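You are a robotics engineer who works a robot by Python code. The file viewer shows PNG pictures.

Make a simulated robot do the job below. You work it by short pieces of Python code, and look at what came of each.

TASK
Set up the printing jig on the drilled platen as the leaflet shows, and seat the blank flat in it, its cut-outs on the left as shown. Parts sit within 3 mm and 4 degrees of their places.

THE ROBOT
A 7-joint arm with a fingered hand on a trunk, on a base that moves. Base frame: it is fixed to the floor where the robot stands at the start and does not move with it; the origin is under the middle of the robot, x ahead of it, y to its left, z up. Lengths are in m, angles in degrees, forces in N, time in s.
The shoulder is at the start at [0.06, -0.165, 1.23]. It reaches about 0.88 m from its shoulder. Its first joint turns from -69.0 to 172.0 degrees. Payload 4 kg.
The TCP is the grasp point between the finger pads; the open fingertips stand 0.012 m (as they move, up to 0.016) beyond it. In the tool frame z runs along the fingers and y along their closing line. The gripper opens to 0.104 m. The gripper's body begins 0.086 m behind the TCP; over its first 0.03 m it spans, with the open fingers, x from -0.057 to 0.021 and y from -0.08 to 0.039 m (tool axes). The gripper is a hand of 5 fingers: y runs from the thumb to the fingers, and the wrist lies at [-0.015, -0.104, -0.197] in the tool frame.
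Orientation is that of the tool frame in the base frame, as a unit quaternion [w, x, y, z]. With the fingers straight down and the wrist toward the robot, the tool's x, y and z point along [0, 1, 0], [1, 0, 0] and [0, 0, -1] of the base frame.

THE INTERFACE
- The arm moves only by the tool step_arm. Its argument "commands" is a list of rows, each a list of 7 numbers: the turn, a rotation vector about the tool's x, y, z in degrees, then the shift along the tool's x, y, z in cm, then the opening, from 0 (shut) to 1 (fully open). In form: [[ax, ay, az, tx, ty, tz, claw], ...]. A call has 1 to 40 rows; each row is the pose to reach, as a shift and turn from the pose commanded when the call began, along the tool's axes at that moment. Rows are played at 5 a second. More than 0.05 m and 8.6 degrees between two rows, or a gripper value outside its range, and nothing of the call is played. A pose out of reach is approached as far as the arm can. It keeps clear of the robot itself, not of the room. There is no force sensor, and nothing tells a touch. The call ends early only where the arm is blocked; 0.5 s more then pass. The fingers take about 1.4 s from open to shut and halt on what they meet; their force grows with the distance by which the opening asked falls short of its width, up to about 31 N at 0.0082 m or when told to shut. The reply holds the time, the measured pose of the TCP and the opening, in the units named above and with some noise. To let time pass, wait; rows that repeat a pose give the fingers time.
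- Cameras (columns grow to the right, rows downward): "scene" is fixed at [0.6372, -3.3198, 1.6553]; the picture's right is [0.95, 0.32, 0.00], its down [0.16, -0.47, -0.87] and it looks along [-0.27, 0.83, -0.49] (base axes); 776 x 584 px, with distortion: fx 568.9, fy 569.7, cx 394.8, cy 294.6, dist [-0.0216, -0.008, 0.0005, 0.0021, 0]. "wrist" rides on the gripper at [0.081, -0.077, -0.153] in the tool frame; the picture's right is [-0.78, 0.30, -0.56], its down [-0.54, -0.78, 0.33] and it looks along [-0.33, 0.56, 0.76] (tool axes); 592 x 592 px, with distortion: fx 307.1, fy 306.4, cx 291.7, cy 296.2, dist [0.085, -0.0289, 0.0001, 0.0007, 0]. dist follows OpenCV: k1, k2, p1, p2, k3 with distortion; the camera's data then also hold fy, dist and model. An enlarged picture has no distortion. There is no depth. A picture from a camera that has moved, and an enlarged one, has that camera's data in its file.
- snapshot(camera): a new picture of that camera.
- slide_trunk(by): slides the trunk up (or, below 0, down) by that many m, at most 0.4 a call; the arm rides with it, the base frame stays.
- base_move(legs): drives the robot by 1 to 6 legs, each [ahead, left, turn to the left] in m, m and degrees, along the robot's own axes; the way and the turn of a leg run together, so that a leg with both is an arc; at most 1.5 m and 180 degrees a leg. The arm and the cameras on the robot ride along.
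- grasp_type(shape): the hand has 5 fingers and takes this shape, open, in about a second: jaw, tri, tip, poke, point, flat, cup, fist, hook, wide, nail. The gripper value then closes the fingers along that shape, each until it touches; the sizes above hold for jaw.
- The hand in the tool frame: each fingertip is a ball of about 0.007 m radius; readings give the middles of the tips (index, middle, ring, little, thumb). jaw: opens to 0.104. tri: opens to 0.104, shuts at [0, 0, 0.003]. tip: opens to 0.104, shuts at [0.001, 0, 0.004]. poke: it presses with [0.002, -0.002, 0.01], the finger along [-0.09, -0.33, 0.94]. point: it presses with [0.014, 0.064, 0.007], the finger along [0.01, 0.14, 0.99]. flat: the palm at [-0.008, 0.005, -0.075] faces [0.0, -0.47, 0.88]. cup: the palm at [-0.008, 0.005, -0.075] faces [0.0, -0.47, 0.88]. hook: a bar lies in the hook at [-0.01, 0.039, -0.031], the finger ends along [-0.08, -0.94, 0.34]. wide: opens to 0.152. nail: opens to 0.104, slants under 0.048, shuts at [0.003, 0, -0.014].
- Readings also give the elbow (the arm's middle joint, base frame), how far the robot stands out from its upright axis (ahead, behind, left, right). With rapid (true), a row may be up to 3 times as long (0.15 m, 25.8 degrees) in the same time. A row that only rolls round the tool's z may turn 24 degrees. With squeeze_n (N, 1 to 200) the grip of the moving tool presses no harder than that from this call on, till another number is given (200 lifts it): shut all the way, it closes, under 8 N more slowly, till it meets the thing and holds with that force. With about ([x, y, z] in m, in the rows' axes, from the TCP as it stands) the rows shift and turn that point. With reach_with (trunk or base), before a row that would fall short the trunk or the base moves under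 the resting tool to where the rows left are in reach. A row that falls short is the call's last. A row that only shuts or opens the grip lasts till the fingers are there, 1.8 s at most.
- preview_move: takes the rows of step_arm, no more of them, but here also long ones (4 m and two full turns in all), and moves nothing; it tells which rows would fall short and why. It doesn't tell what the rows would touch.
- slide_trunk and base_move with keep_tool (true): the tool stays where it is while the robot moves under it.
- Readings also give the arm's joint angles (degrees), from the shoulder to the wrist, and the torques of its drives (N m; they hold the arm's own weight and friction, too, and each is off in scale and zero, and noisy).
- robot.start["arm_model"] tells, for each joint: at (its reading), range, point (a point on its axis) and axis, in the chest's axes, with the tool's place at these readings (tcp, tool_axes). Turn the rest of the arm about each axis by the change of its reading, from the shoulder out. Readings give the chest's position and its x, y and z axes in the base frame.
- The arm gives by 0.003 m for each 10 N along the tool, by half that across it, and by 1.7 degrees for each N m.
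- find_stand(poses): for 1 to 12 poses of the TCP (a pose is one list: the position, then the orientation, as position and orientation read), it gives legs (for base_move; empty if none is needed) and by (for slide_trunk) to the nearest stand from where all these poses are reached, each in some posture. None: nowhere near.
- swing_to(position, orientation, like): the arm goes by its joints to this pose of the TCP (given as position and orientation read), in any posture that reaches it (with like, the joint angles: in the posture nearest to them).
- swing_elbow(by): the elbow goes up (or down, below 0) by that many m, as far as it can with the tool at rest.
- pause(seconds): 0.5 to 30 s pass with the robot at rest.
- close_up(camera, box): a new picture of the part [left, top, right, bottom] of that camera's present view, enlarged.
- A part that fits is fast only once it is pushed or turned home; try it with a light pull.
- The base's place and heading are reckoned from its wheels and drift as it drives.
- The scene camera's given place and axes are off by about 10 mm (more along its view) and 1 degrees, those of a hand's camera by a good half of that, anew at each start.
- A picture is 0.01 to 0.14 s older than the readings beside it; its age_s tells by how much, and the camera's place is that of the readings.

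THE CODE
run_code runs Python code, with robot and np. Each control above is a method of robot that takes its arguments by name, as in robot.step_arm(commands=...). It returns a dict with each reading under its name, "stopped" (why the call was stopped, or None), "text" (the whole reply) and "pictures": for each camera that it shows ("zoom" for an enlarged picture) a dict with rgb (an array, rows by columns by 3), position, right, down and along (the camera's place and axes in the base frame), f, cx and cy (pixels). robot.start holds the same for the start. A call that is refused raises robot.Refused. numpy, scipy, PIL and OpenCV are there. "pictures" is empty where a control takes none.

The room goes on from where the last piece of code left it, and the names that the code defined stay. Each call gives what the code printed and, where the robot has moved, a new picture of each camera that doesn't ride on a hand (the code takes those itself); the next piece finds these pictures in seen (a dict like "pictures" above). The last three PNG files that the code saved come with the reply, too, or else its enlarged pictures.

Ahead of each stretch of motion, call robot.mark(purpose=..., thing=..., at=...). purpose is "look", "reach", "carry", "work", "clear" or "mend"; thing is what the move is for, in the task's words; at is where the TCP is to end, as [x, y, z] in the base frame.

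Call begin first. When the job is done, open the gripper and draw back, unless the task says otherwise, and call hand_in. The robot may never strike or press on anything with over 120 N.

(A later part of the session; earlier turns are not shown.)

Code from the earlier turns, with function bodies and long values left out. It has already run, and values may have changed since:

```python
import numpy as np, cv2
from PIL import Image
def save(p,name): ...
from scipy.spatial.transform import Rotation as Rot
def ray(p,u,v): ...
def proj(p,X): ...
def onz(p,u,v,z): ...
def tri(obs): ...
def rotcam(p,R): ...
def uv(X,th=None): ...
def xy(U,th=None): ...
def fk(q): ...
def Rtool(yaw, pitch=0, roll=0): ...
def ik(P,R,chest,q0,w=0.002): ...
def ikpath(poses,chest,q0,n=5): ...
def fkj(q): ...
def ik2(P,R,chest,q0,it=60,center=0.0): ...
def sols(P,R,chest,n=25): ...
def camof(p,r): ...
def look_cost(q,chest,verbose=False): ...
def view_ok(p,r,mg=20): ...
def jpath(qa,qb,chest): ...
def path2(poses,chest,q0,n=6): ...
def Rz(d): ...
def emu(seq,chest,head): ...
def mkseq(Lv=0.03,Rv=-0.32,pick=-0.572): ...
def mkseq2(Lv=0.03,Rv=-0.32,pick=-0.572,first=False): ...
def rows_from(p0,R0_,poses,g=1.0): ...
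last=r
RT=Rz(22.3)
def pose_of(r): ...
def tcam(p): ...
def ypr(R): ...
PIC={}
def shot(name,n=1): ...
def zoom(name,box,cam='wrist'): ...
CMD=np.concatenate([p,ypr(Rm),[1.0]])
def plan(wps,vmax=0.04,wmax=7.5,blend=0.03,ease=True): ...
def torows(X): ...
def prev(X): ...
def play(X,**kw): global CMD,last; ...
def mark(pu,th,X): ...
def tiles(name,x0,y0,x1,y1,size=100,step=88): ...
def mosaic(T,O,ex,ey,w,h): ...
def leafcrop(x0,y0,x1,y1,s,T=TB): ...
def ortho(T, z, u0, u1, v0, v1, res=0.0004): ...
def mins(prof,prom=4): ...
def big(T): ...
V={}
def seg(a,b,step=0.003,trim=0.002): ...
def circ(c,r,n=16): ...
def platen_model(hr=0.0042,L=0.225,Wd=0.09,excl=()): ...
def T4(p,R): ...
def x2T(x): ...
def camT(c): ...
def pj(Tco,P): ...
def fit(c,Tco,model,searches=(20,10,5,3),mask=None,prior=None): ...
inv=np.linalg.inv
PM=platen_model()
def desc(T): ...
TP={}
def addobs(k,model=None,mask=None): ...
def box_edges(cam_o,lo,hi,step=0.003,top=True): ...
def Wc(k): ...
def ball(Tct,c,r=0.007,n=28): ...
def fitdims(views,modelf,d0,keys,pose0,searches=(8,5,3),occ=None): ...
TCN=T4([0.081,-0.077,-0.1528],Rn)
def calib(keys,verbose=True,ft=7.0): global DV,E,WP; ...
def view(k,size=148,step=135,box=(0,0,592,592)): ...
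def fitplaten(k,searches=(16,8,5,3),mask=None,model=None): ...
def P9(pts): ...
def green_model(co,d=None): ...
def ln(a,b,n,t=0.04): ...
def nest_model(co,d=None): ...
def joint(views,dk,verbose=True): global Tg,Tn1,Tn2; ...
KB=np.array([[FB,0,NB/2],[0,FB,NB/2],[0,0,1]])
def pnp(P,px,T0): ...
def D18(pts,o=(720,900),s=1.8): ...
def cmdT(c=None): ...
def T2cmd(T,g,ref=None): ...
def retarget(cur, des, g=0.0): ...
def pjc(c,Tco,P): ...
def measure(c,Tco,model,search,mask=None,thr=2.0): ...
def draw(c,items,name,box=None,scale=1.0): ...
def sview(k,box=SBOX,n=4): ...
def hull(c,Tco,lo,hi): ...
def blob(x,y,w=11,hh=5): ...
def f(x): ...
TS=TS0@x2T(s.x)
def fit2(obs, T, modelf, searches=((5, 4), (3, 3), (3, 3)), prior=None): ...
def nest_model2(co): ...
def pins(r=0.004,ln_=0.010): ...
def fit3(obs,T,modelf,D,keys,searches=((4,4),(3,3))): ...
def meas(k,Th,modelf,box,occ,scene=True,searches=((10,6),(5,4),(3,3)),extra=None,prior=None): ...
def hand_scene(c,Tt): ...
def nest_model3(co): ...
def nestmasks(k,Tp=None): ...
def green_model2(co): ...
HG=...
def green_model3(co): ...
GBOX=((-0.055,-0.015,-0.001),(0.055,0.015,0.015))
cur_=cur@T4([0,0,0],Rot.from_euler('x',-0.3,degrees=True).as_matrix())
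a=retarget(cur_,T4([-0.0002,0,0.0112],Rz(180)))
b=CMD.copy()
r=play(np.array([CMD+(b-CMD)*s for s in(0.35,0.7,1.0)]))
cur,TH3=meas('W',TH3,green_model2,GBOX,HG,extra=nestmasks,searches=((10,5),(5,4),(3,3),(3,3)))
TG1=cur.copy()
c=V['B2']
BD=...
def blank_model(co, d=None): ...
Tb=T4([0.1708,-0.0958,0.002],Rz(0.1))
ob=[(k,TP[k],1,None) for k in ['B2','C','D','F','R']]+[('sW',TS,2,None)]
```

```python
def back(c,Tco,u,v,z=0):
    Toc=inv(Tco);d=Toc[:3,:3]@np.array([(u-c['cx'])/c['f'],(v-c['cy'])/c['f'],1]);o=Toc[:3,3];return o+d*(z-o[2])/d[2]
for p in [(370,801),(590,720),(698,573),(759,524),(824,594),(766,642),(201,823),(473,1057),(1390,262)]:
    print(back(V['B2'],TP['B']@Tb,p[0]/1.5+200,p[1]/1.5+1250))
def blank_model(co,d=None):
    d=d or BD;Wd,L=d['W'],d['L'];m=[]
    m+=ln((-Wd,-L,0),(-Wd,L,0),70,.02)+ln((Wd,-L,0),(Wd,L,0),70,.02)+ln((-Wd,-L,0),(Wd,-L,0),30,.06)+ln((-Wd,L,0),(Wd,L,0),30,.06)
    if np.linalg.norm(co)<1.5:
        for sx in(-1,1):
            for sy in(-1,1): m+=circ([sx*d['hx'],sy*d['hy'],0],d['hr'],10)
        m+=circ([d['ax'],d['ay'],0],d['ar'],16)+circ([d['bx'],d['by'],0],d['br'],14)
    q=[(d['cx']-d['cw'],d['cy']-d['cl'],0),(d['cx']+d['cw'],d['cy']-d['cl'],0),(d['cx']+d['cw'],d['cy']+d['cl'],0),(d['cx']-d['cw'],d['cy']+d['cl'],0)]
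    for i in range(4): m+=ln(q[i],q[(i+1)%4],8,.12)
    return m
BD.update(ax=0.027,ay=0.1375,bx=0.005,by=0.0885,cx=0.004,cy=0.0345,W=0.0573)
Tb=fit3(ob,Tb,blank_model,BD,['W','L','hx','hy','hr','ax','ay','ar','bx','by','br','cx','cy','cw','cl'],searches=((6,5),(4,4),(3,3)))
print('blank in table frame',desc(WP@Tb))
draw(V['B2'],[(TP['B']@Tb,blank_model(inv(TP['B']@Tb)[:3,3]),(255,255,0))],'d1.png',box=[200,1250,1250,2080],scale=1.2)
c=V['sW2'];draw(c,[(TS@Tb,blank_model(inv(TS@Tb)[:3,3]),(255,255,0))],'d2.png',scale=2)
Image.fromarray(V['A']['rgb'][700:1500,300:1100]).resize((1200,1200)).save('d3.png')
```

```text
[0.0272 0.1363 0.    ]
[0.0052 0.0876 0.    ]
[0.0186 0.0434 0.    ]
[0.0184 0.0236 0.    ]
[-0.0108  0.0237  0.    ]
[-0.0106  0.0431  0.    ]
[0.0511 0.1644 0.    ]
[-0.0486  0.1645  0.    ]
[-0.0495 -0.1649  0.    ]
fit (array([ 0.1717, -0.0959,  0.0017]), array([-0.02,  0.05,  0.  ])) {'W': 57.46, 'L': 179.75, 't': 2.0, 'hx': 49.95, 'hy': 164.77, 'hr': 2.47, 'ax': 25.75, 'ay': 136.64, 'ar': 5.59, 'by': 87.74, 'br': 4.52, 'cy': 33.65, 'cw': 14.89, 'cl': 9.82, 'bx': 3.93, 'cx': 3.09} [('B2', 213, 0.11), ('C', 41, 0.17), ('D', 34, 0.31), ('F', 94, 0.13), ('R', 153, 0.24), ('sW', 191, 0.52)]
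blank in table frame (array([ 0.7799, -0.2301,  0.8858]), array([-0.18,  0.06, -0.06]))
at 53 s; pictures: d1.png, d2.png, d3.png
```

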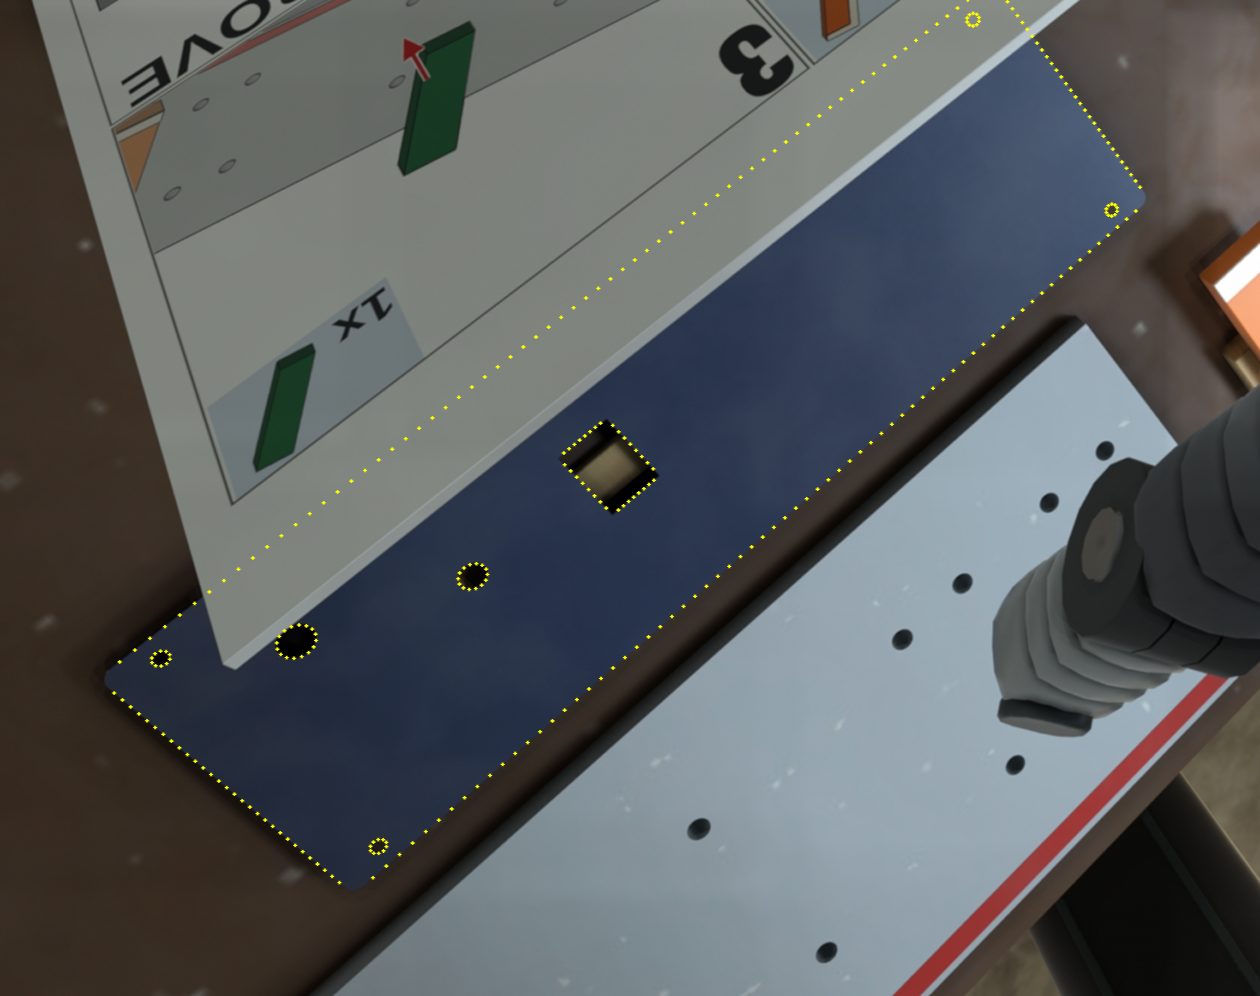

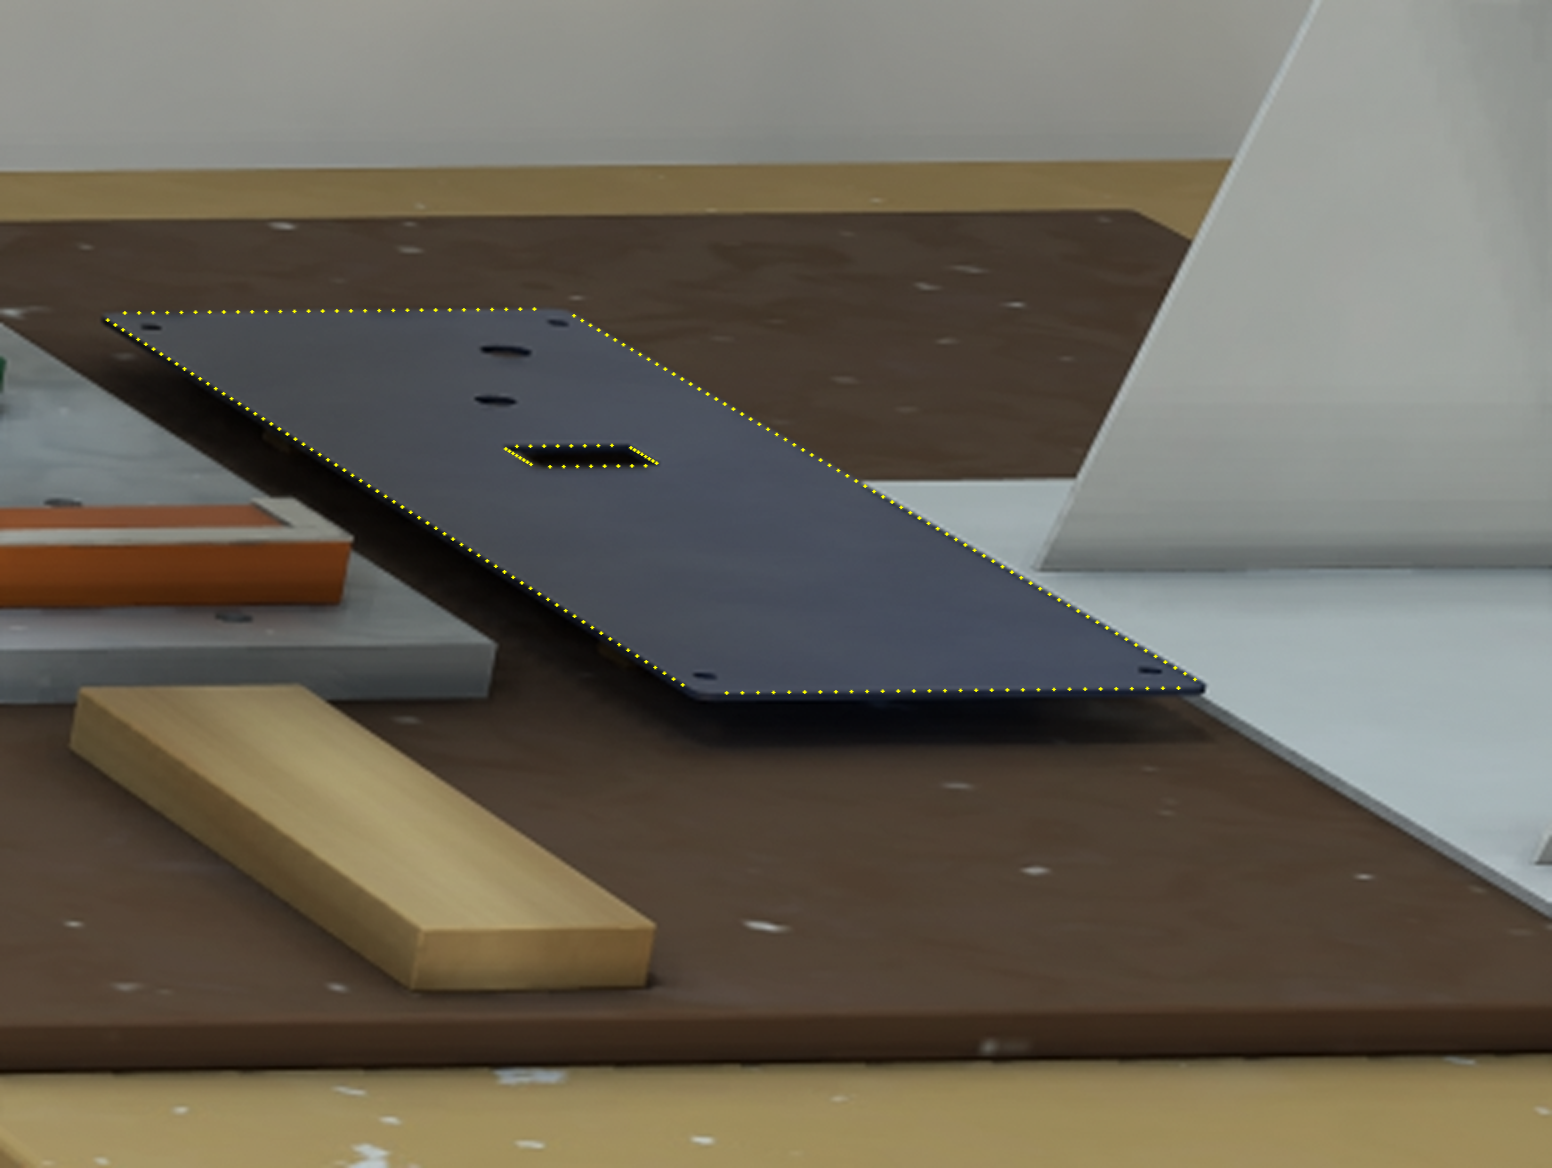

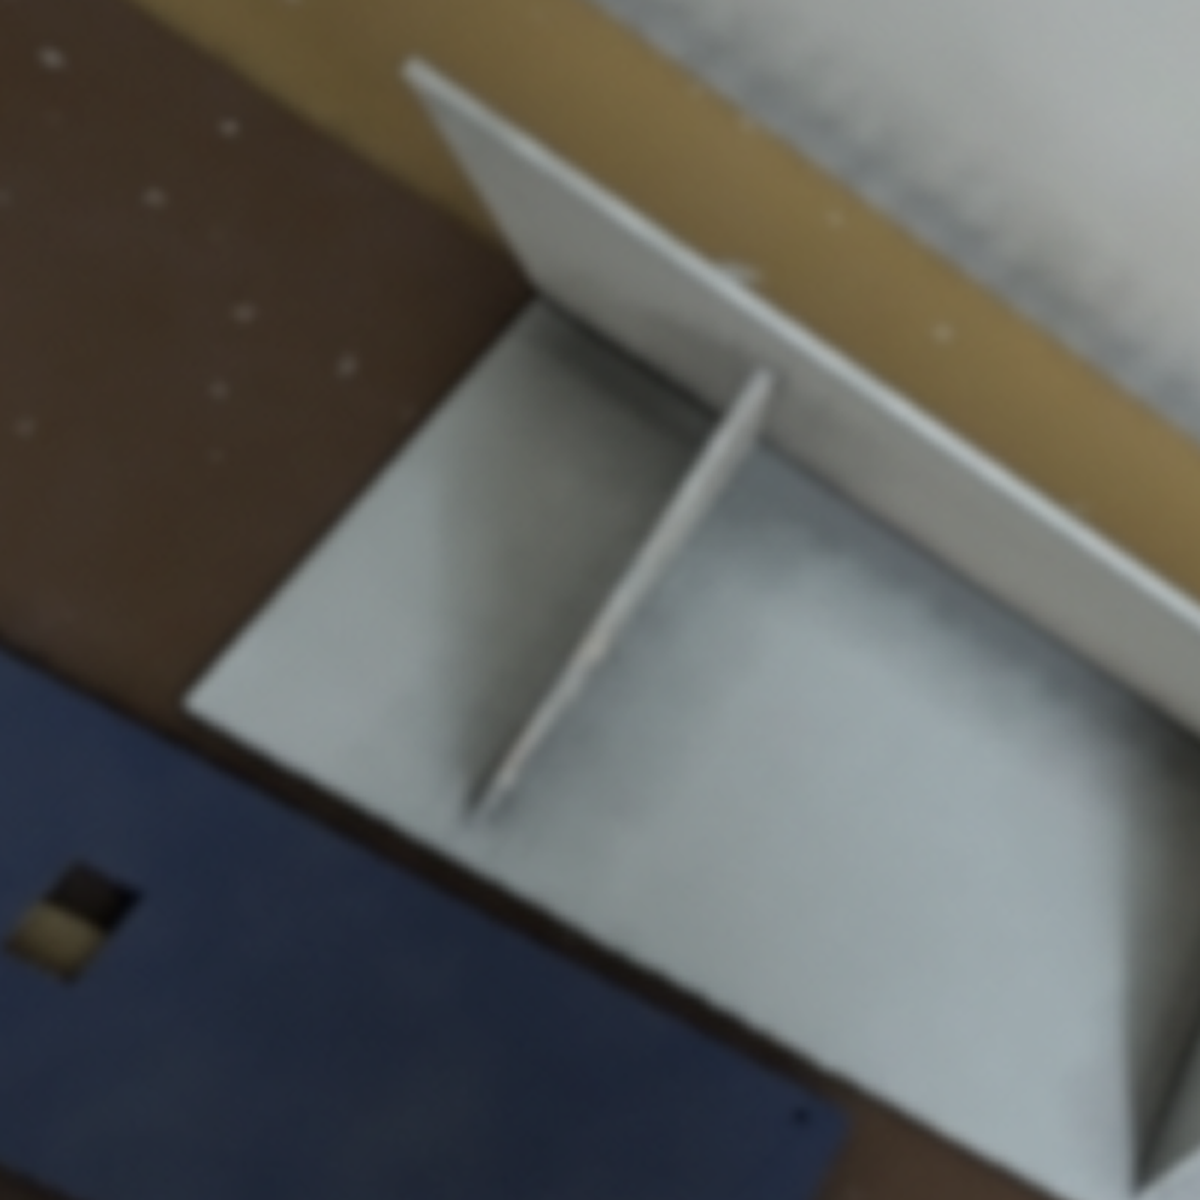

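```python
def ray2(c,Tco,u,v):
    Toc=WP@inv(Tco);d=Toc[:3,:3]@np.array([(u-c['cx'])/c['f'],(v-c['cy'])/c['f'],1]);return Toc[:3,3],d/np.linalg.norm(d)
def tri2(rs):
    A=np.zeros((3,3));b=np.zeros(3)
    for o,d in rs: M=np.eye(3)-np.outer(d,d);A+=M;b+=M@o
    X=np.linalg.solve(A,b);return X,round(float(np.linalg.norm(np.cross(X-rs[0][0],rs[0][1]))),4)
TA=inv(Wc('A'))@WP
print('rib foot',tri2([ray2(V['A'],TA,478/1.5+300,815/1.5+700),ray2(V['sW2'],TS,1037/2,570/2)]))
o,d=ray2(V['sW2'],TS,1316/2,0);X0=tri2([ray2(V['A'],TA,478/1.5+300,815/1.5+700),ray2(V['sW2'],TS,1037/2,570/2)])[0];print('rib up',o+d*(X0[1]-o[1])/d[1])
o,d=ray2(V['A'],TA,186/1.5+300,705/1.5+700);print('foot corner',o+d*(X0[2]-o[2])/d[2])
o,d=ray2(V['B2'],TP['B'],293/1.5+200,836/1.5+1250);print('top corner',tri2([(o,d),ray2(V['A'],TA,405/1.5+300,68/1.5+700)]))
# previews from here
def pv(wps):
    X=np.array(wps,float);r=robot.preview_move(commands=torows(X));print(r.get('would fall short','in reach'))
u1=CMD.copy();u1[2]=0.97;u1[6]=1
pv([u1,[0.66,-0.16,0.98,-300,0,0,1],[0.72,-0.2,0.98,-330,0,0,1],[0.78,-0.225,0.96,-360,0,0,1],[0.78,-0.225,0.89,-360,0,0,1],[0.608,-0.128,0.90,-360,0,0,1]])
pv([u1,[0.62,-0.16,0.98,-220,0,0,1],[0.64,-0.2,0.98,-160,0,0,1],[0.68,-0.22,0.98,-90,0,0,1],[0.78,-0.225,0.96,0,0,0,1],[0.78,-0.225,0.89,0,0,0,1],[0.608,-0.128,0.90,0,0,0,1]])
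qn=np.array(last['joint angles']);chest=RT.T@np.array(last['chest position'])
qg,e,_=ik2(np.array([0.604,-0.133,0.96]),Rtool(94,-2),chest,qn)
for P,yw in(([0.76,-0.22,0.97],0),([0.72,-0.2,0.98],15)):
  for q0 in ([55,37,-84,103,23,-68,76],[65,37,-98,103,28,-62,88]):
    qb,e,pts=ik2(np.array(P),Rtool(yw),chest,q0);print(np.round(qg),np.round(qb),e);jpath(qg,qb,chest)
```

```text
rib foot (array([ 0.8658, -0.265 ,  0.8755]), 0.0015)
rib up [ 0.901  -0.265   1.0025]
foot corner [ 0.8534 -0.1826  0.8755]
top corner (array([ 0.8936, -0.1819,  1.1364]), 0.0003)
in reach
in reach
[  49.   38.  -83.  109. -107.   47.  148.] [ 54.  36. -85. 105.  21. -71.  78.] 1.7358332062659753e-06
0.0 [ 0.604  -0.133   0.9601] 0.0 wrist [ 0.6268 -0.2429  1.1536] elbow [ 0.5089 -0.5362  1.2077]
0.1 [ 0.6041 -0.0873  0.9953] 0.058 wrist [ 0.6297 -0.2421  1.1547] elbow [ 0.5111 -0.5351  1.2091]
0.2 [ 0.6198 -0.0536  1.0349] 0.11 wrist [ 0.6326 -0.2413  1.156 ] elbow [ 0.5133 -0.5339  1.2105]
0.3 [ 0.6501 -0.0346  1.0711] 0.155 wrist [ 0.6354 -0.2406  1.1573] elbow [ 0.5155 -0.5328  1.212 ]
0.4 [ 0.6907 -0.0312  1.0967] 0.188 wrist [ 0.6383 -0.2398  1.1586] elbow [ 0.5177 -0.5317  1.2135]
0.5 [ 0.7347 -0.0429  1.1064] 0.201 wrist [ 0.6412 -0.239   1.1599] elbow [ 0.5198 -0.5306  1.215 ]
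0.6 [ 0.7742 -0.0674  1.0984] 0.192 wrist [ 0.6441 -0.2382  1.1613] elbow [ 0.522  -0.5295  1.2165]
0.7 [ 0.8009 -0.1012  1.0744] 0.163 wrist [ 0.6469 -0.2374  1.1627] elbow [ 0.5241 -0.5284  1.2181]
0.8 [ 0.8088 -0.1404  1.0397] 0.116 wrist [ 0.6498 -0.2366  1.1642] elbow [ 0.5262 -0.5272  1.2197]
0.9 [ 0.7949 -0.1811  1.0019] 0.061 wrist [ 0.6527 -0.2358  1.1657] elbow [ 0.5283 -0.5261  1.2213]
1.0 [ 0.76 -0.22  0.97] 0.0 wrist [ 0.6555 -0.235   1.1673] elbow [ 0.5304 -0.525   1.223 ]
[  49.   38.  -83.  109. -107.   47.  148.] [ 66.  36. -99. 105.  25. -67.  88.] 5.169626282169849e-06
0.0 [ 0.604  -0.133   0.9601] 0.0 wrist [ 0.6268 -0.2429  1.1536] elbow [ 0.5089 -0.5362  1.2077]
0.1 [ 0.6001 -0.0897  0.9928] 0.054 wrist [ 0.6294 -0.2412  1.1548] elbow [ 0.5145 -0.5348  1.213 ]
0.2 [ 0.6109 -0.0567  1.029 ] 0.103 wrist [ 0.632  -0.2396  1.156 ] elbow [ 0.5201 -0.5335  1.2185]
0.3 [ 0.6359 -0.0361  1.0615] 0.144 wrist [ 0.6347 -0.2383  1.1572] elbow [ 0.5254 -0.5322  1.2242]
0.4 [ 0.6719 -0.029   1.0841] 0.175 wrist [ 0.6375 -0.2372  1.1585] elbow [ 0.5306 -0.5309  1.2301]
0.5 [ 0.7129 -0.0357  1.0923] 0.189 wrist [ 0.6403 -0.2363  1.1598] elbow [ 0.5357 -0.5296  1.2361]
0.6 [ 0.7516 -0.0555  1.0846] 0.184 wrist [ 0.6432 -0.2356  1.1612] elbow [ 0.5406 -0.5283  1.2423]
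0.7 [ 0.7805 -0.0867  1.0627] 0.158 wrist [ 0.6462 -0.2351  1.1626] elbow [ 0.5453 -0.5271  1.2487]
0.8 [ 0.7933 -0.1267  1.0315] 0.116 wrist [ 0.6492 -0.2349  1.1641] elbow [ 0.5498 -0.5258  1.2552]
0.9 [ 0.7866 -0.1724  0.9979] 0.061 wrist [ 0.6523 -0.2348  1.1656] elbow [ 0.5542 -0.5245  1.2619]
1.0 [ 0.76 -0.22  0.97] 0.0 wrist [ 0.6555 -0.2351  1.1673] elbow [ 0.5583 -0.5233  1.2687]
[  49.   38.  -83.  109. -107.   47.  148.] [ 55.  39. -88. 112.  22. -66.  70.] 4.4093212879531155e-05
0.0 [ 0.604  -0.133   0.9601] 0.0 wrist [ 0.6268 -0.2429  1.1536] elbow [ 0.5089 -0.5362  1.2077]
0.1 [ 0.5985 -0.0893  0.9955] 0.057 wrist [ 0.6265 -0.2427  1.156 ] elbow [ 0.5105 -0.5367  1.2101]
0.2 [ 0.6074 -0.0567  1.0352] 0.107 wrist [ 0.6262 -0.2425  1.1584] elbow [ 0.512  -0.5372  1.2126]
0.3 [ 0.6303 -0.0371  1.0717] 0.149 wrist [ 0.6259 -0.2423  1.1608] elbow [ 0.5136 -0.5377  1.215 ]
0.4 [ 0.6637 -0.0315  1.098 ] 0.18 wrist [ 0.6255 -0.2421  1.1632] elbow [ 0.5151 -0.5382  1.2175]
0.5 [ 0.7014 -0.0394  1.1091] 0.192 wrist [ 0.6251 -0.242   1.1656] elbow [ 0.5166 -0.5387  1.22  ]
0.6 [ 0.736  -0.059   1.1029] 0.184 wrist [ 0.6247 -0.2418  1.168 ] elbow [ 0.518  -0.5393  1.2224]
0.7 [ 0.7597 -0.0877  1.0809] 0.156 wrist [ 0.6243 -0.2417  1.1703] elbow [ 0.5194 -0.5398  1.2249]
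0.8 [ 0.7665 -0.1227  1.048 ] 0.113 wrist [ 0.6239 -0.2417  1.1727] elbow [ 0.5208 -0.5403  1.2275]
0.9 [ 0.7532 -0.1609  1.0116] 0.06 wrist [ 0.6234 -0.2416  1.175 ] elbow [ 0.5222 -0.5408  1.23  ]
1.0 [ 0.72 -0.2   0.98] 0.0 wrist [ 0.623  -0.2416  1.1773] elbow [ 0.5235 -0.5413  1.2325]
[  49.   38.  -83.  109. -107.   47.  148.] [  67.   38. -102.  112.   24.  -62.   80.] 3.248667822973559e-05
0.0 [ 0.604  -0.133   0.9601] 0.0 wrist [ 0.6268 -0.2429  1.1536] elbow [ 0.5089 -0.5362  1.2077]
0.1 [ 0.5951 -0.0916  0.9932] 0.054 wrist [ 0.6264 -0.2414  1.1563] elbow [ 0.5142 -0.5362  1.2141]
0.2 [ 0.5994 -0.0597  1.0296] 0.101 wrist [ 0.6259 -0.2402  1.159 ] elbow [ 0.5193 -0.5363  1.2207]
0.3 [ 0.6169 -0.0389  1.0626] 0.14 wrist [ 0.6255 -0.2394  1.1616] elbow [ 0.5242 -0.5364  1.2274]
0.4 [ 0.6452 -0.03    1.0863] 0.168 wrist [ 0.625  -0.2388  1.164 ] elbow [ 0.5289 -0.5365  1.2343]
0.5 [ 0.6793 -0.0332  1.0964] 0.182 wrist [ 0.6246 -0.2385  1.1664] elbow [ 0.5334 -0.5366  1.2414]
0.6 [ 0.7125 -0.0483  1.0909] 0.176 wrist [ 0.6242 -0.2385  1.1687] elbow [ 0.5376 -0.5368  1.2485]
0.7 [ 0.7381 -0.0744  1.0712] 0.153 wrist [ 0.6238 -0.2389  1.1709] elbow [ 0.5416 -0.5369  1.2558]
0.8 [ 0.7499 -0.1099  1.0416] 0.113 wrist [ 0.6235 -0.2395  1.1731] elbow [ 0.5454 -0.5371  1.2632]
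0.9 [ 0.7442 -0.1527  1.0087] 0.06 wrist [ 0.6232 -0.2404  1.1752] elbow [ 0.549  -0.5373  1.2708]
1.0 [ 0.72 -0.2   0.98] 0.0 wrist [ 0.623  -0.2416  1.1773] elbow [ 0.5523 -0.5375  1.2784]
at 53 s; pictures: scene
```

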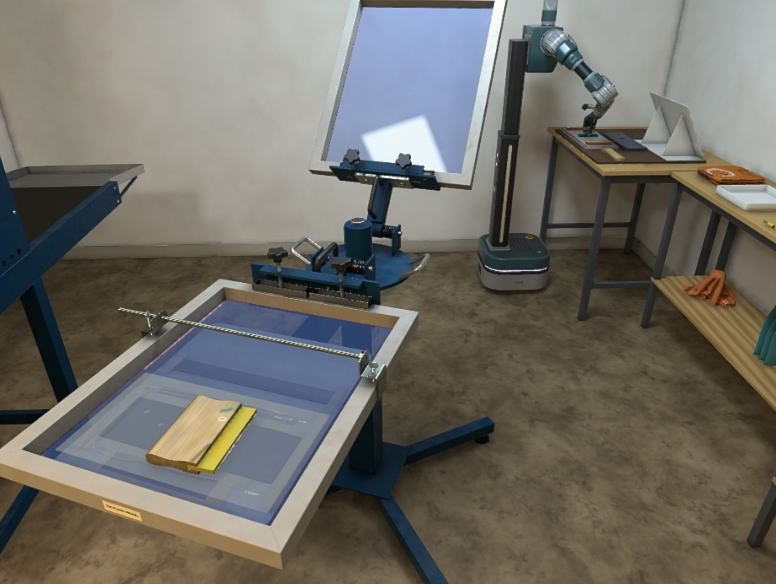

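```python
base=[u1,[0.66,-0.16,0.98,-300,0,0,1],[0.72,-0.2,0.98,-330,0,0,1],[0.78,-0.225,0.96,-360,0,0,1],[0.78,-0.225,0.89,-360,0,0,1]]
for ex in ([0.78,-0.225,0.89,-400,0,0,1],[0.78,-0.225,0.89,-440,0,0,1],[0.78,-0.225,0.89,-360,15,0,1],[0.78,-0.225,0.89,-360,-15,0,1],[0.78,-0.225,0.89,-360,0,15,1],[0.78,-0.225,0.89,-360,0,-15,1],[0.56,-0.1,0.89,-370,0,0,1]):
    print(ex,end=' ');pv(base+[ex])
X=plan([u1,[0.68,-0.19,0.99,-315,0,0,1],[0.77,-0.225,0.97,-360,0,0,1]],blend=0.05);prev(X)
X=plan([u1,[0.68,-0.19,0.99,-315,0,0,1],[0.77,-0.225,0.97,-360,0,0,1]],blend=0.05,wmax=4);prev(X)
```

```text
[0.78, -0.225, 0.89, -400, 0, 0, 1] in reach
[0.78, -0.225, 0.89, -440, 0, 0, 1] in reach
[0.78, -0.225, 0.89, -360, 15, 0, 1] in reach
[0.78, -0.225, 0.89, -360, -15, 0, 1] in reach
[0.78, -0.225, 0.89, -360, 0, 15, 1] in reach
[0.78, -0.225, 0.89, -360, 0, -15, 1] in reach
[0.56, -0.1, 0.89, -370, 0, 0, 1] in reach
20 rows; row 15, 16, 17, 18, 19, 20 (row 15: joint 5, 7 at its end (1 is at the shoulder); short by 0.004 m and 3.0 degrees; another posture of the arm reaches the last pose; with reach_with the robot looks for a place from which the rows are in reach)
30 rows; row 22, 23, 24, 25, 26, 27, 28, 29, 30 (row 22: joint 5, 7 at its end (1 is at the shoulder); short by 0.006 m and 4.0 degrees; another posture of the arm reaches the last pose; with reach_with the robot looks for a place from which the rows are in reach)
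at 53 s; pictures: scene
```

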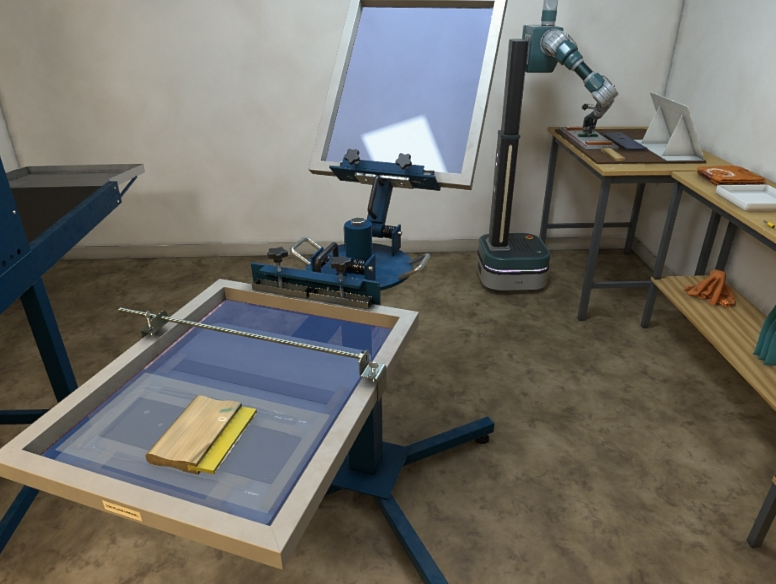

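```python
a=CMD.copy();a[2]+=0.004;b=a.copy();b[6]=0.46
mark('clear','green bar (middle of the jig)',[0.604,-0.133,0.96])
r=play(np.array([a,b]))
m1=CMD.copy();m1[2]=0.925;m1[6]=0.6
u1=CMD.copy();u1[2]=0.965;u1[6]=0.95;u1[4]=0
r=play(plan([m1,u1],vmax=0.03,blend=0.01))
PP=np.array([0.745,-0.218,0.975]);qn=np.array(r['joint angles'])
qb,e,pts=ik2(PP,Rtool(0),chest,[66,36,-99,105,25,-67,88]);print(np.round(qb));jpath(qn,qb,chest)
mark('reach','blank',[0.78,-0.225,0.888])
quat=np.roll(Rot.from_matrix(RT@Rtool(0)).as_quat(),1)
try:
    r=robot.swing_to(position=[float(x) for x in RT@PP],orientation=[float(x) for x in quat],like=[float(x) for x in qb]);print(r['text']);last=r
    CMD=np.array([*PP,0,0,0,0.95]);OFF=np.zeros(3);print(pose_of(r)[0],ypr(pose_of(r)[1]))
    r=robot.grasp_type(shape='wide');last=r;CMD[6]=1.0;print(r['text'])
    shot('X0')
except robot.Refused as ex: print('refused',ex)
```

```text
stopped None | pos [ 0.604  -0.1308  0.899 ] err mm [ 0.2  1.7 -0.9] ang err [-0.26 -0.02  0.02] w 0.0474 
 q [44.6, 34.7, -85.3, 100.1, -106.6, 43.0, 139.9] tau [12.3, 0.99, 4.4, 5.21, 0.46, -0.61, -0.1] chest z 1.3892
stopped None | pos [ 0.6043 -0.131   0.9657] err mm [0.5 1.4 0.7] ang err [-0.16 -0.11 -0.18] w 0.0964 
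 q [50.7, 36.8, -83.9, 109.5, -108.3, 50.3, 149.9] tau [11.97, 0.19, 5.17, 4.21, 0.42, -0.65, -0.13] chest z 1.3894
[  65.   36. -100.  108.   24.  -70.   90.]
0.0 [ 0.6041 -0.1298  0.9675] 0.0 wrist [ 0.6275 -0.2312  1.1655] elbow [ 0.519  -0.5292  1.2125]
0.1 [ 0.5944 -0.0849  0.9998] 0.056 wrist [ 0.6286 -0.2305  1.1662] elbow [ 0.5233 -0.5289  1.2176]
0.2 [ 0.6003 -0.0501  1.0371] 0.106 wrist [ 0.6297 -0.23    1.1669] elbow [ 0.5274 -0.5287  1.2229]
0.3 [ 0.622  -0.0277  1.0718] 0.147 wrist [ 0.6309 -0.2297  1.1676] elbow [ 0.5314 -0.5284  1.2282]
0.4 [ 0.6565 -0.0191  1.0965] 0.178 wrist [ 0.6321 -0.2296  1.1682] elbow [ 0.5353 -0.5282  1.2337]
0.5 [ 0.6976 -0.0248  1.106 ] 0.195 wrist [ 0.6333 -0.2297  1.1689] elbow [ 0.539  -0.5279  1.2393]
0.6 [ 0.7374 -0.0444  1.0983] 0.192 wrist [ 0.6346 -0.2299  1.1695] elbow [ 0.5426 -0.5277  1.2449]
0.7 [ 0.7675 -0.0764  1.0751] 0.167 wrist [ 0.636  -0.2304  1.1702] elbow [ 0.5461 -0.5275  1.2507]
0.8 [ 0.7809 -0.1183  1.0414] 0.123 wrist [ 0.6374 -0.2311  1.1709] elbow [ 0.5494 -0.5273  1.2565]
0.9 [ 0.7735 -0.1668  1.0051] 0.066 wrist [ 0.639  -0.232   1.1715] elbow [ 0.5526 -0.5271  1.2624]
1.0 [ 0.745 -0.218  0.975] 0.0 wrist [ 0.6405 -0.2331  1.1723] elbow [ 0.5556 -0.5269  1.2684]
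clock: 60.3
position: [0.7721, 0.0808, 0.9743]
orientation: [-0.001, 0.555, 0.832, -0.003]
gripper_width: 0.0971
shape: jaw
fingertips: [[0.0053, 0.0571, 0.0035], [-0.0106, 0.0558, 0.0041], [-0.0282, 0.057, 0.0008], [-0.0424, 0.056, -0.0189], [-0.0002, -0.058, 0.0021]]
joint angles: [62.7, 36.2, -96.2, 108.3, 23.3, -71.4, 87.3]
joint torques: [15.23, 0.14, 5.61, 3.41, -0.63, -0.01, -0.08]
elbow: [0.7096, -0.2785, 1.2583]
trunk travel left (down, up): [-0.884, 0.026]
robot x, y, heading: [0.2824, -0.0756, 22.4]
stands out: [0.584, 0.24, 0.24, 0.418]
chest position: [0.2911, -0.0749, 1.3911]
chest axes: [[0.9256, 0.3785, -0.0026], [-0.3785, 0.9256, 0.0021], [0.0031, -0.001, 1.0]]
[ 0.745  -0.2182  0.9743] [ 0.2878  0.3495 -0.0954]
clock: 61.2
position: [0.7719, 0.081, 0.9743]
orientation: [-0.001, 0.555, 0.832, -0.003]
gripper_width: 0.1486
shape: wide
fingertips: [[0.0055, 0.0802, -0.0129], [-0.0115, 0.0822, -0.0121], [-0.0277, 0.079, -0.0133], [-0.0445, 0.0739, -0.0332], [-0.0008, -0.0818, -0.0142]]
joint angles: [62.7, 36.2, -96.2, 108.3, 23.2, -71.4, 87.3]
joint torques: [14.22, 0.79, 5.65, 3.4, -0.79, 0.01, -0.08]
elbow: [0.7096, -0.2785, 1.2583]
trunk travel left (down, up): [-0.884, 0.026]
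robot x, y, heading: [0.2824, -0.0756, 22.4]
stands out: [0.604, 0.24, 0.24, 0.418]
chest position: [0.2911, -0.075, 1.3911]
chest axes: [[0.9256, 0.3785, -0.0025], [-0.3785, 0.9256, 0.0021], [0.0031, -0.001, 1.0]]
at 61 s; pictures: scene, X0.png
```

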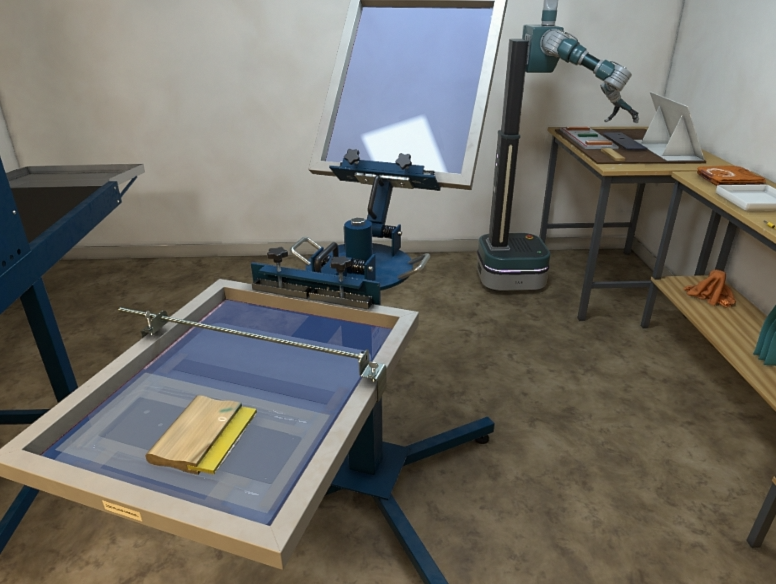

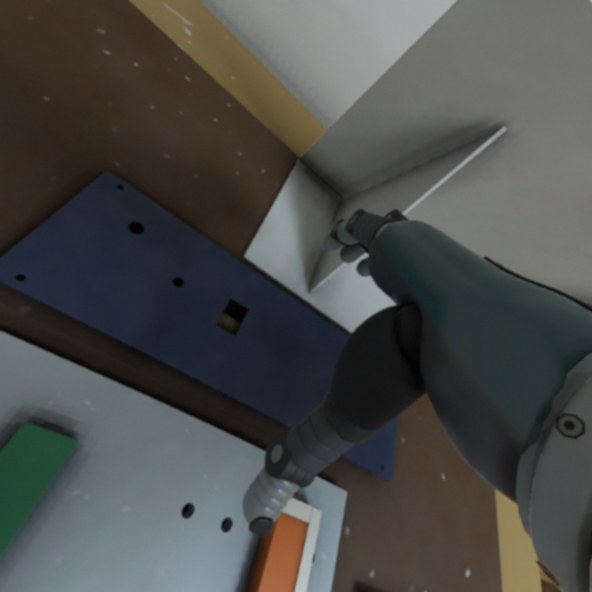

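```python
view('X')
def jigmasks(k,Tp=None):
    Tp=inv(Wc(k))@WP if Tp is None else Tp
    return nestmasks(k,Tp)+[hull(V[k],Tp@TG1,*GBOX)]
TW=np.array([(240,505),(262,470),(268,445),(322,405),(345,335),(385,303),(355,270),(338,255),(322,243),(335,218),(362,206),(400,208),(440,222),(592,300),(592,592),(535,592),(515,500),(425,398),(365,440),(305,487),(272,535),(250,532)],float)
def tobig(px):
    w=PIC['X0'];K=np.array([[w['f'],0,w['cx']],[0,w['fy'],w['cy']],[0,0,1]])
    return [tuple(p) for p in cv2.undistortPoints(np.array(px,float)[:,None,:],K,np.array(w['dist']),P=KB)[:,0]]
V['X']['occ']=[tobig(TW)]
msk=jigmasks('X');fitplaten('X',mask=msk);addobs('X',mask=msk)
Tb2=fit2([('X',TP['X'],1,None)],Tb,blank_model,searches=((6,5),(3,3)));print('blank in tool',desc(TCN@E@TP['X']@Tb))
X=plan([[0.775,-0.225,0.945,0,0,0,0.86],[0.7795,-0.226,0.908,0,0,0,0.83]],vmax=0.02,blend=0.02)
if prev(X):
    r=play(X);print(r['fingertips'])
    view('Y');c=sview('Y',box=[592,100,660,152]);save(c,'d2.png')
    T=inv(Wc('Y'))@WP@Tb
    draw(V['Y'],[(T,blank_model(inv(T)[:3,3]),(255,255,0))],'d1.png',box=[0,200,1900,2300],scale=0.7)
```

```text
X platen {'n': 67, 'mad': 0.10256538269487338, 'inl': 67} (array([ 0.6086, -0.1324,  0.8845]), array([-0.12, -0.13,  0.08]))
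fit (array([ 0.1717, -0.0957,  0.0011]), array([-0.08, -0.12, -0.26])) [('X', 244, 0.18)]
blank in tool (array([-0.011 ,  0.0346,  0.0876]), array([  90.38,    0.32, -179.94]))
6 rows; in reach
stopped None | pos [ 0.7791 -0.227   0.908 ] err mm [-0.4 -1.   0. ] ang err [0.29 0.32 0.06] w 0.1266 
 q [57.4, 32.5, -96.3, 93.6, 19.6, -60.7, 85.4] tau [15.26, 1.53, 4.68, 3.45, -0.75, 0.0, -0.04] chest z 1.3911
[[0.0057, 0.0694, -0.0026], [-0.0111, 0.0705, -0.0034], [-0.0275, 0.0702, -0.0066], [-0.0422, 0.0678, -0.0264], [-0.0002, -0.0698, -0.005]]
at 63 s; pictures: scene, d2.png, d1.png
```

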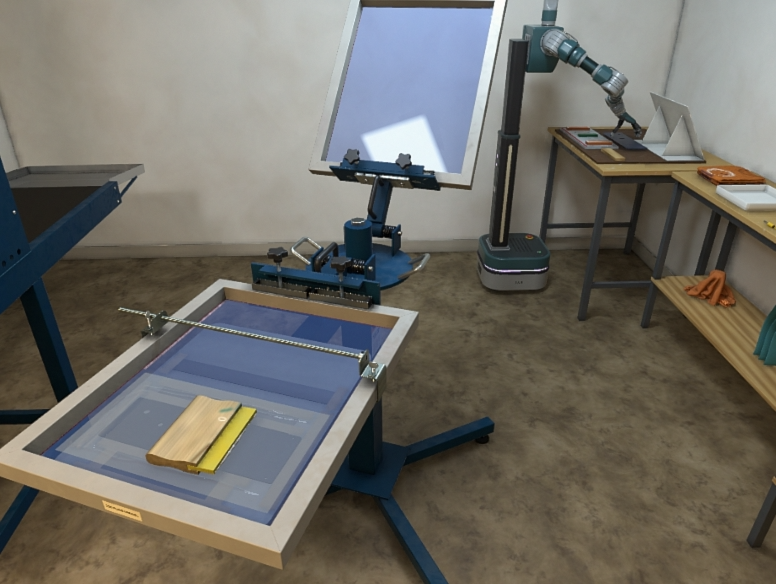

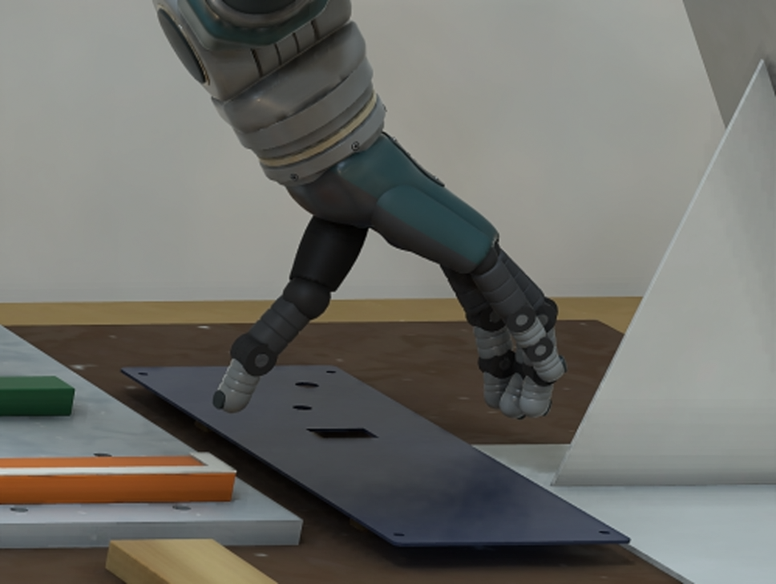

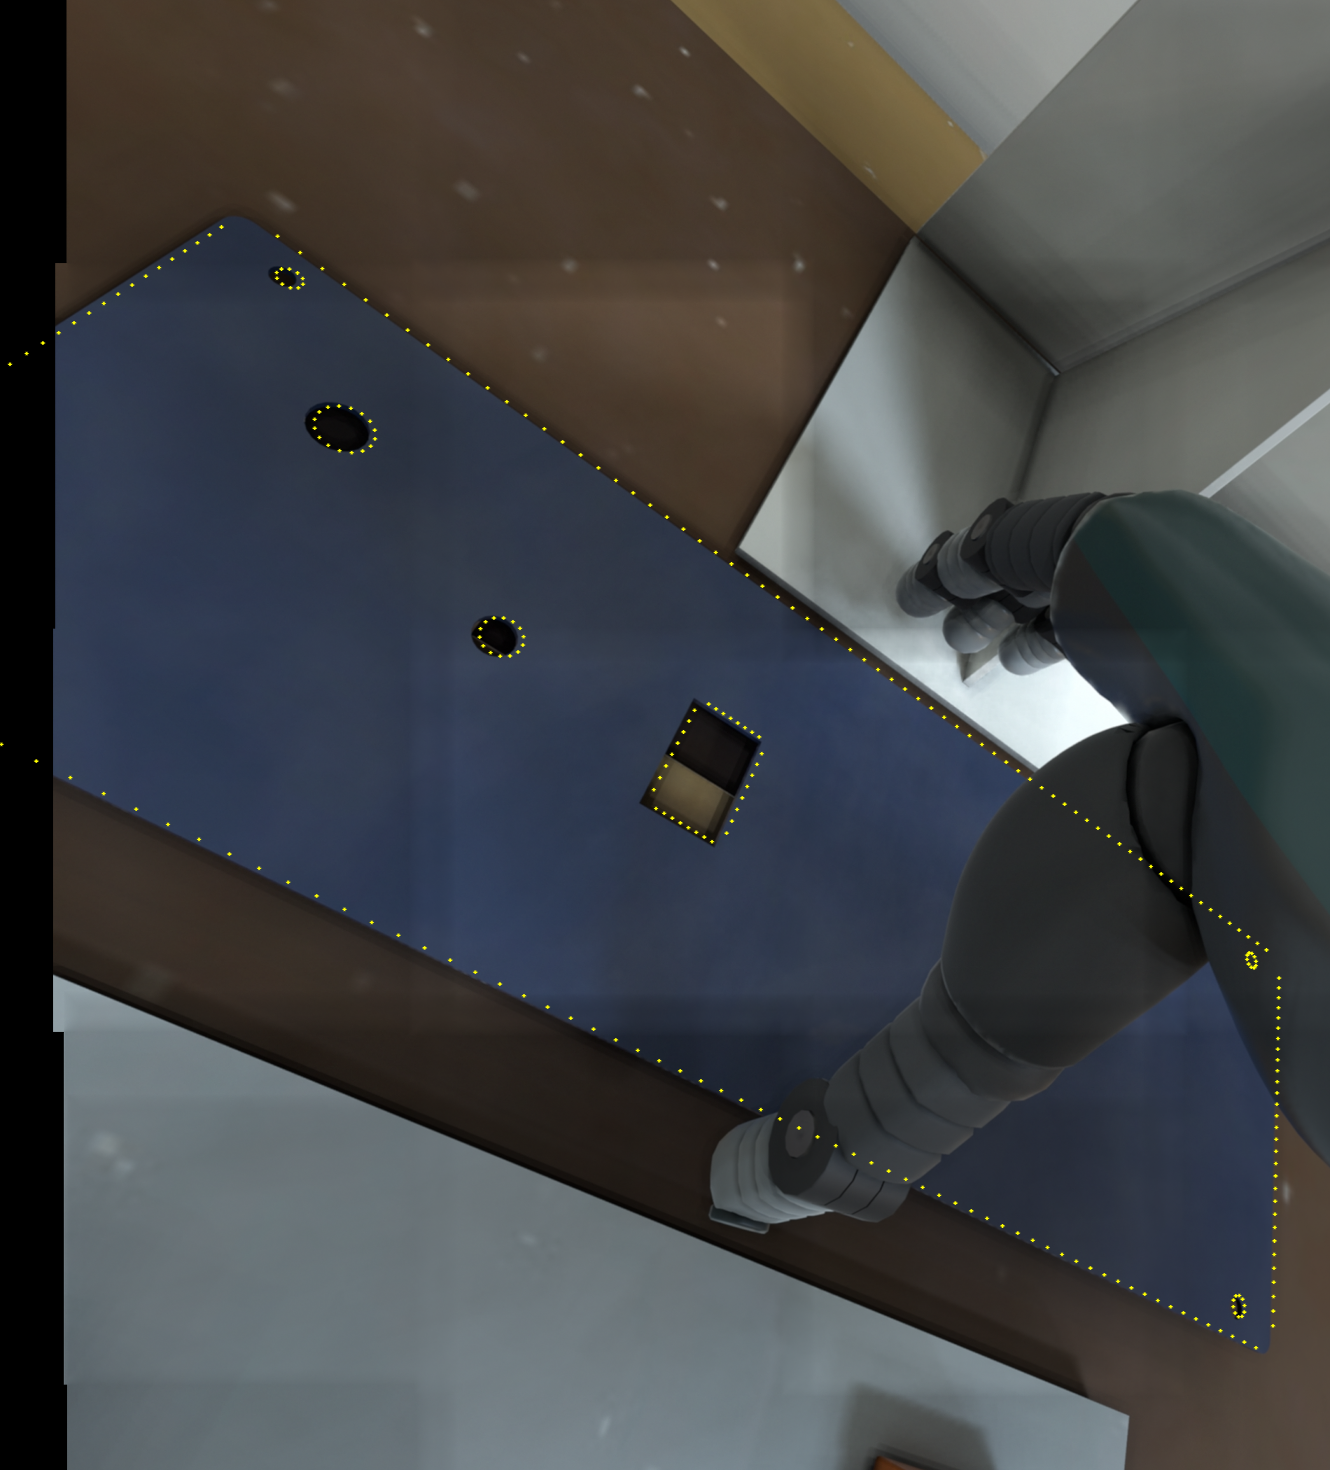

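```python
HW=[(x/0.7,y/0.7+200) for x,y in [(700,1160),(725,1120),(790,1075),(830,1070),(915,990),(935,900),(985,800),(1040,760),(1120,712),(1050,665),(1000,680),(940,655),(890,600),(900,565),(940,525),(1000,490),(1180,482),(1680,800),(1680,1540),(1330,1180),(1200,975),(1070,1075),(915,1195),(880,1230),(770,1240),(700,1225)]]
V['Y']['occ']=[HW]
T,info=fit(V['Y'],inv(Wc('Y'))@WP@Tb,blank_model(np.array([0,0,0.2])),searches=(16,8,4,3));Bt=TCN@E@T;print(info,'in tool',desc(Bt),'world',desc(Wc('Y')@T))
Bd=T4([-0.004,0.0,-0.0033],Rot.from_euler('ZYX',[91.0,0,180],degrees=True).as_matrix())
Tt=cmdT()@Bt@inv(Bd);g=T2cmd(Tt,0.83);print(g)
X=plan([g],vmax=0.008)
r=play(X);print(r['fingertips'])
view('Z');V['Z']['occ']=[HW]
T,info=fit(V['Z'],inv(TCN@E)@Bd,blank_model(np.array([0,0,0.2])),searches=(16,8,4,3));Bt=TCN@E@T;print(info,'in tool',desc(Bt));TH4=T
c=sview('Z',box=[600,122,650,158]);save(c,'d2.png')
draw(V['Z'],[(T,blank_model(inv(T)[:3,3]),(255,255,0))],'d1.png',box=[0,200,1900,2300],scale=0.7)
```

```text
{'n': 205, 'mad': 0.20625079727751733, 'inl': 176} in tool (array([-0.0021,  0.0007,  0.0206]), array([ 90.43,   0.43, 179.87])) world (array([ 0.779 , -0.2289,  0.8858]), array([-0.21, -0.12, -0.12]))
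[ 0.7802 -0.2241  0.8841  0.5739 -0.4234 -0.1395  0.83  ]
stopped None | pos [ 0.7805 -0.2247  0.8835] err mm [ 0.4 -0.5 -0.6] ang err [-0.44  0.17  0.17] w 0.1252 
 q [55.0, 30.7, -96.3, 89.6, 16.9, -58.4, 86.3] tau [14.51, 0.22, 4.87, 2.84, -0.72, 0.07, -0.1] chest z 1.3911
[[0.0061, 0.0697, -0.004], [-0.0104, 0.0707, -0.0022], [-0.0275, 0.0702, -0.0066], [-0.0422, 0.0678, -0.0264], [0.0002, -0.071, -0.0039]]
{'n': 186, 'mad': 0.19188431467862027, 'inl': 153} in tool (array([-0.0046, -0.0007, -0.0028]), array([ 90.45,   0.08, 179.79]))
at 64 s; pictures: scene, d2.png, d1.png
```

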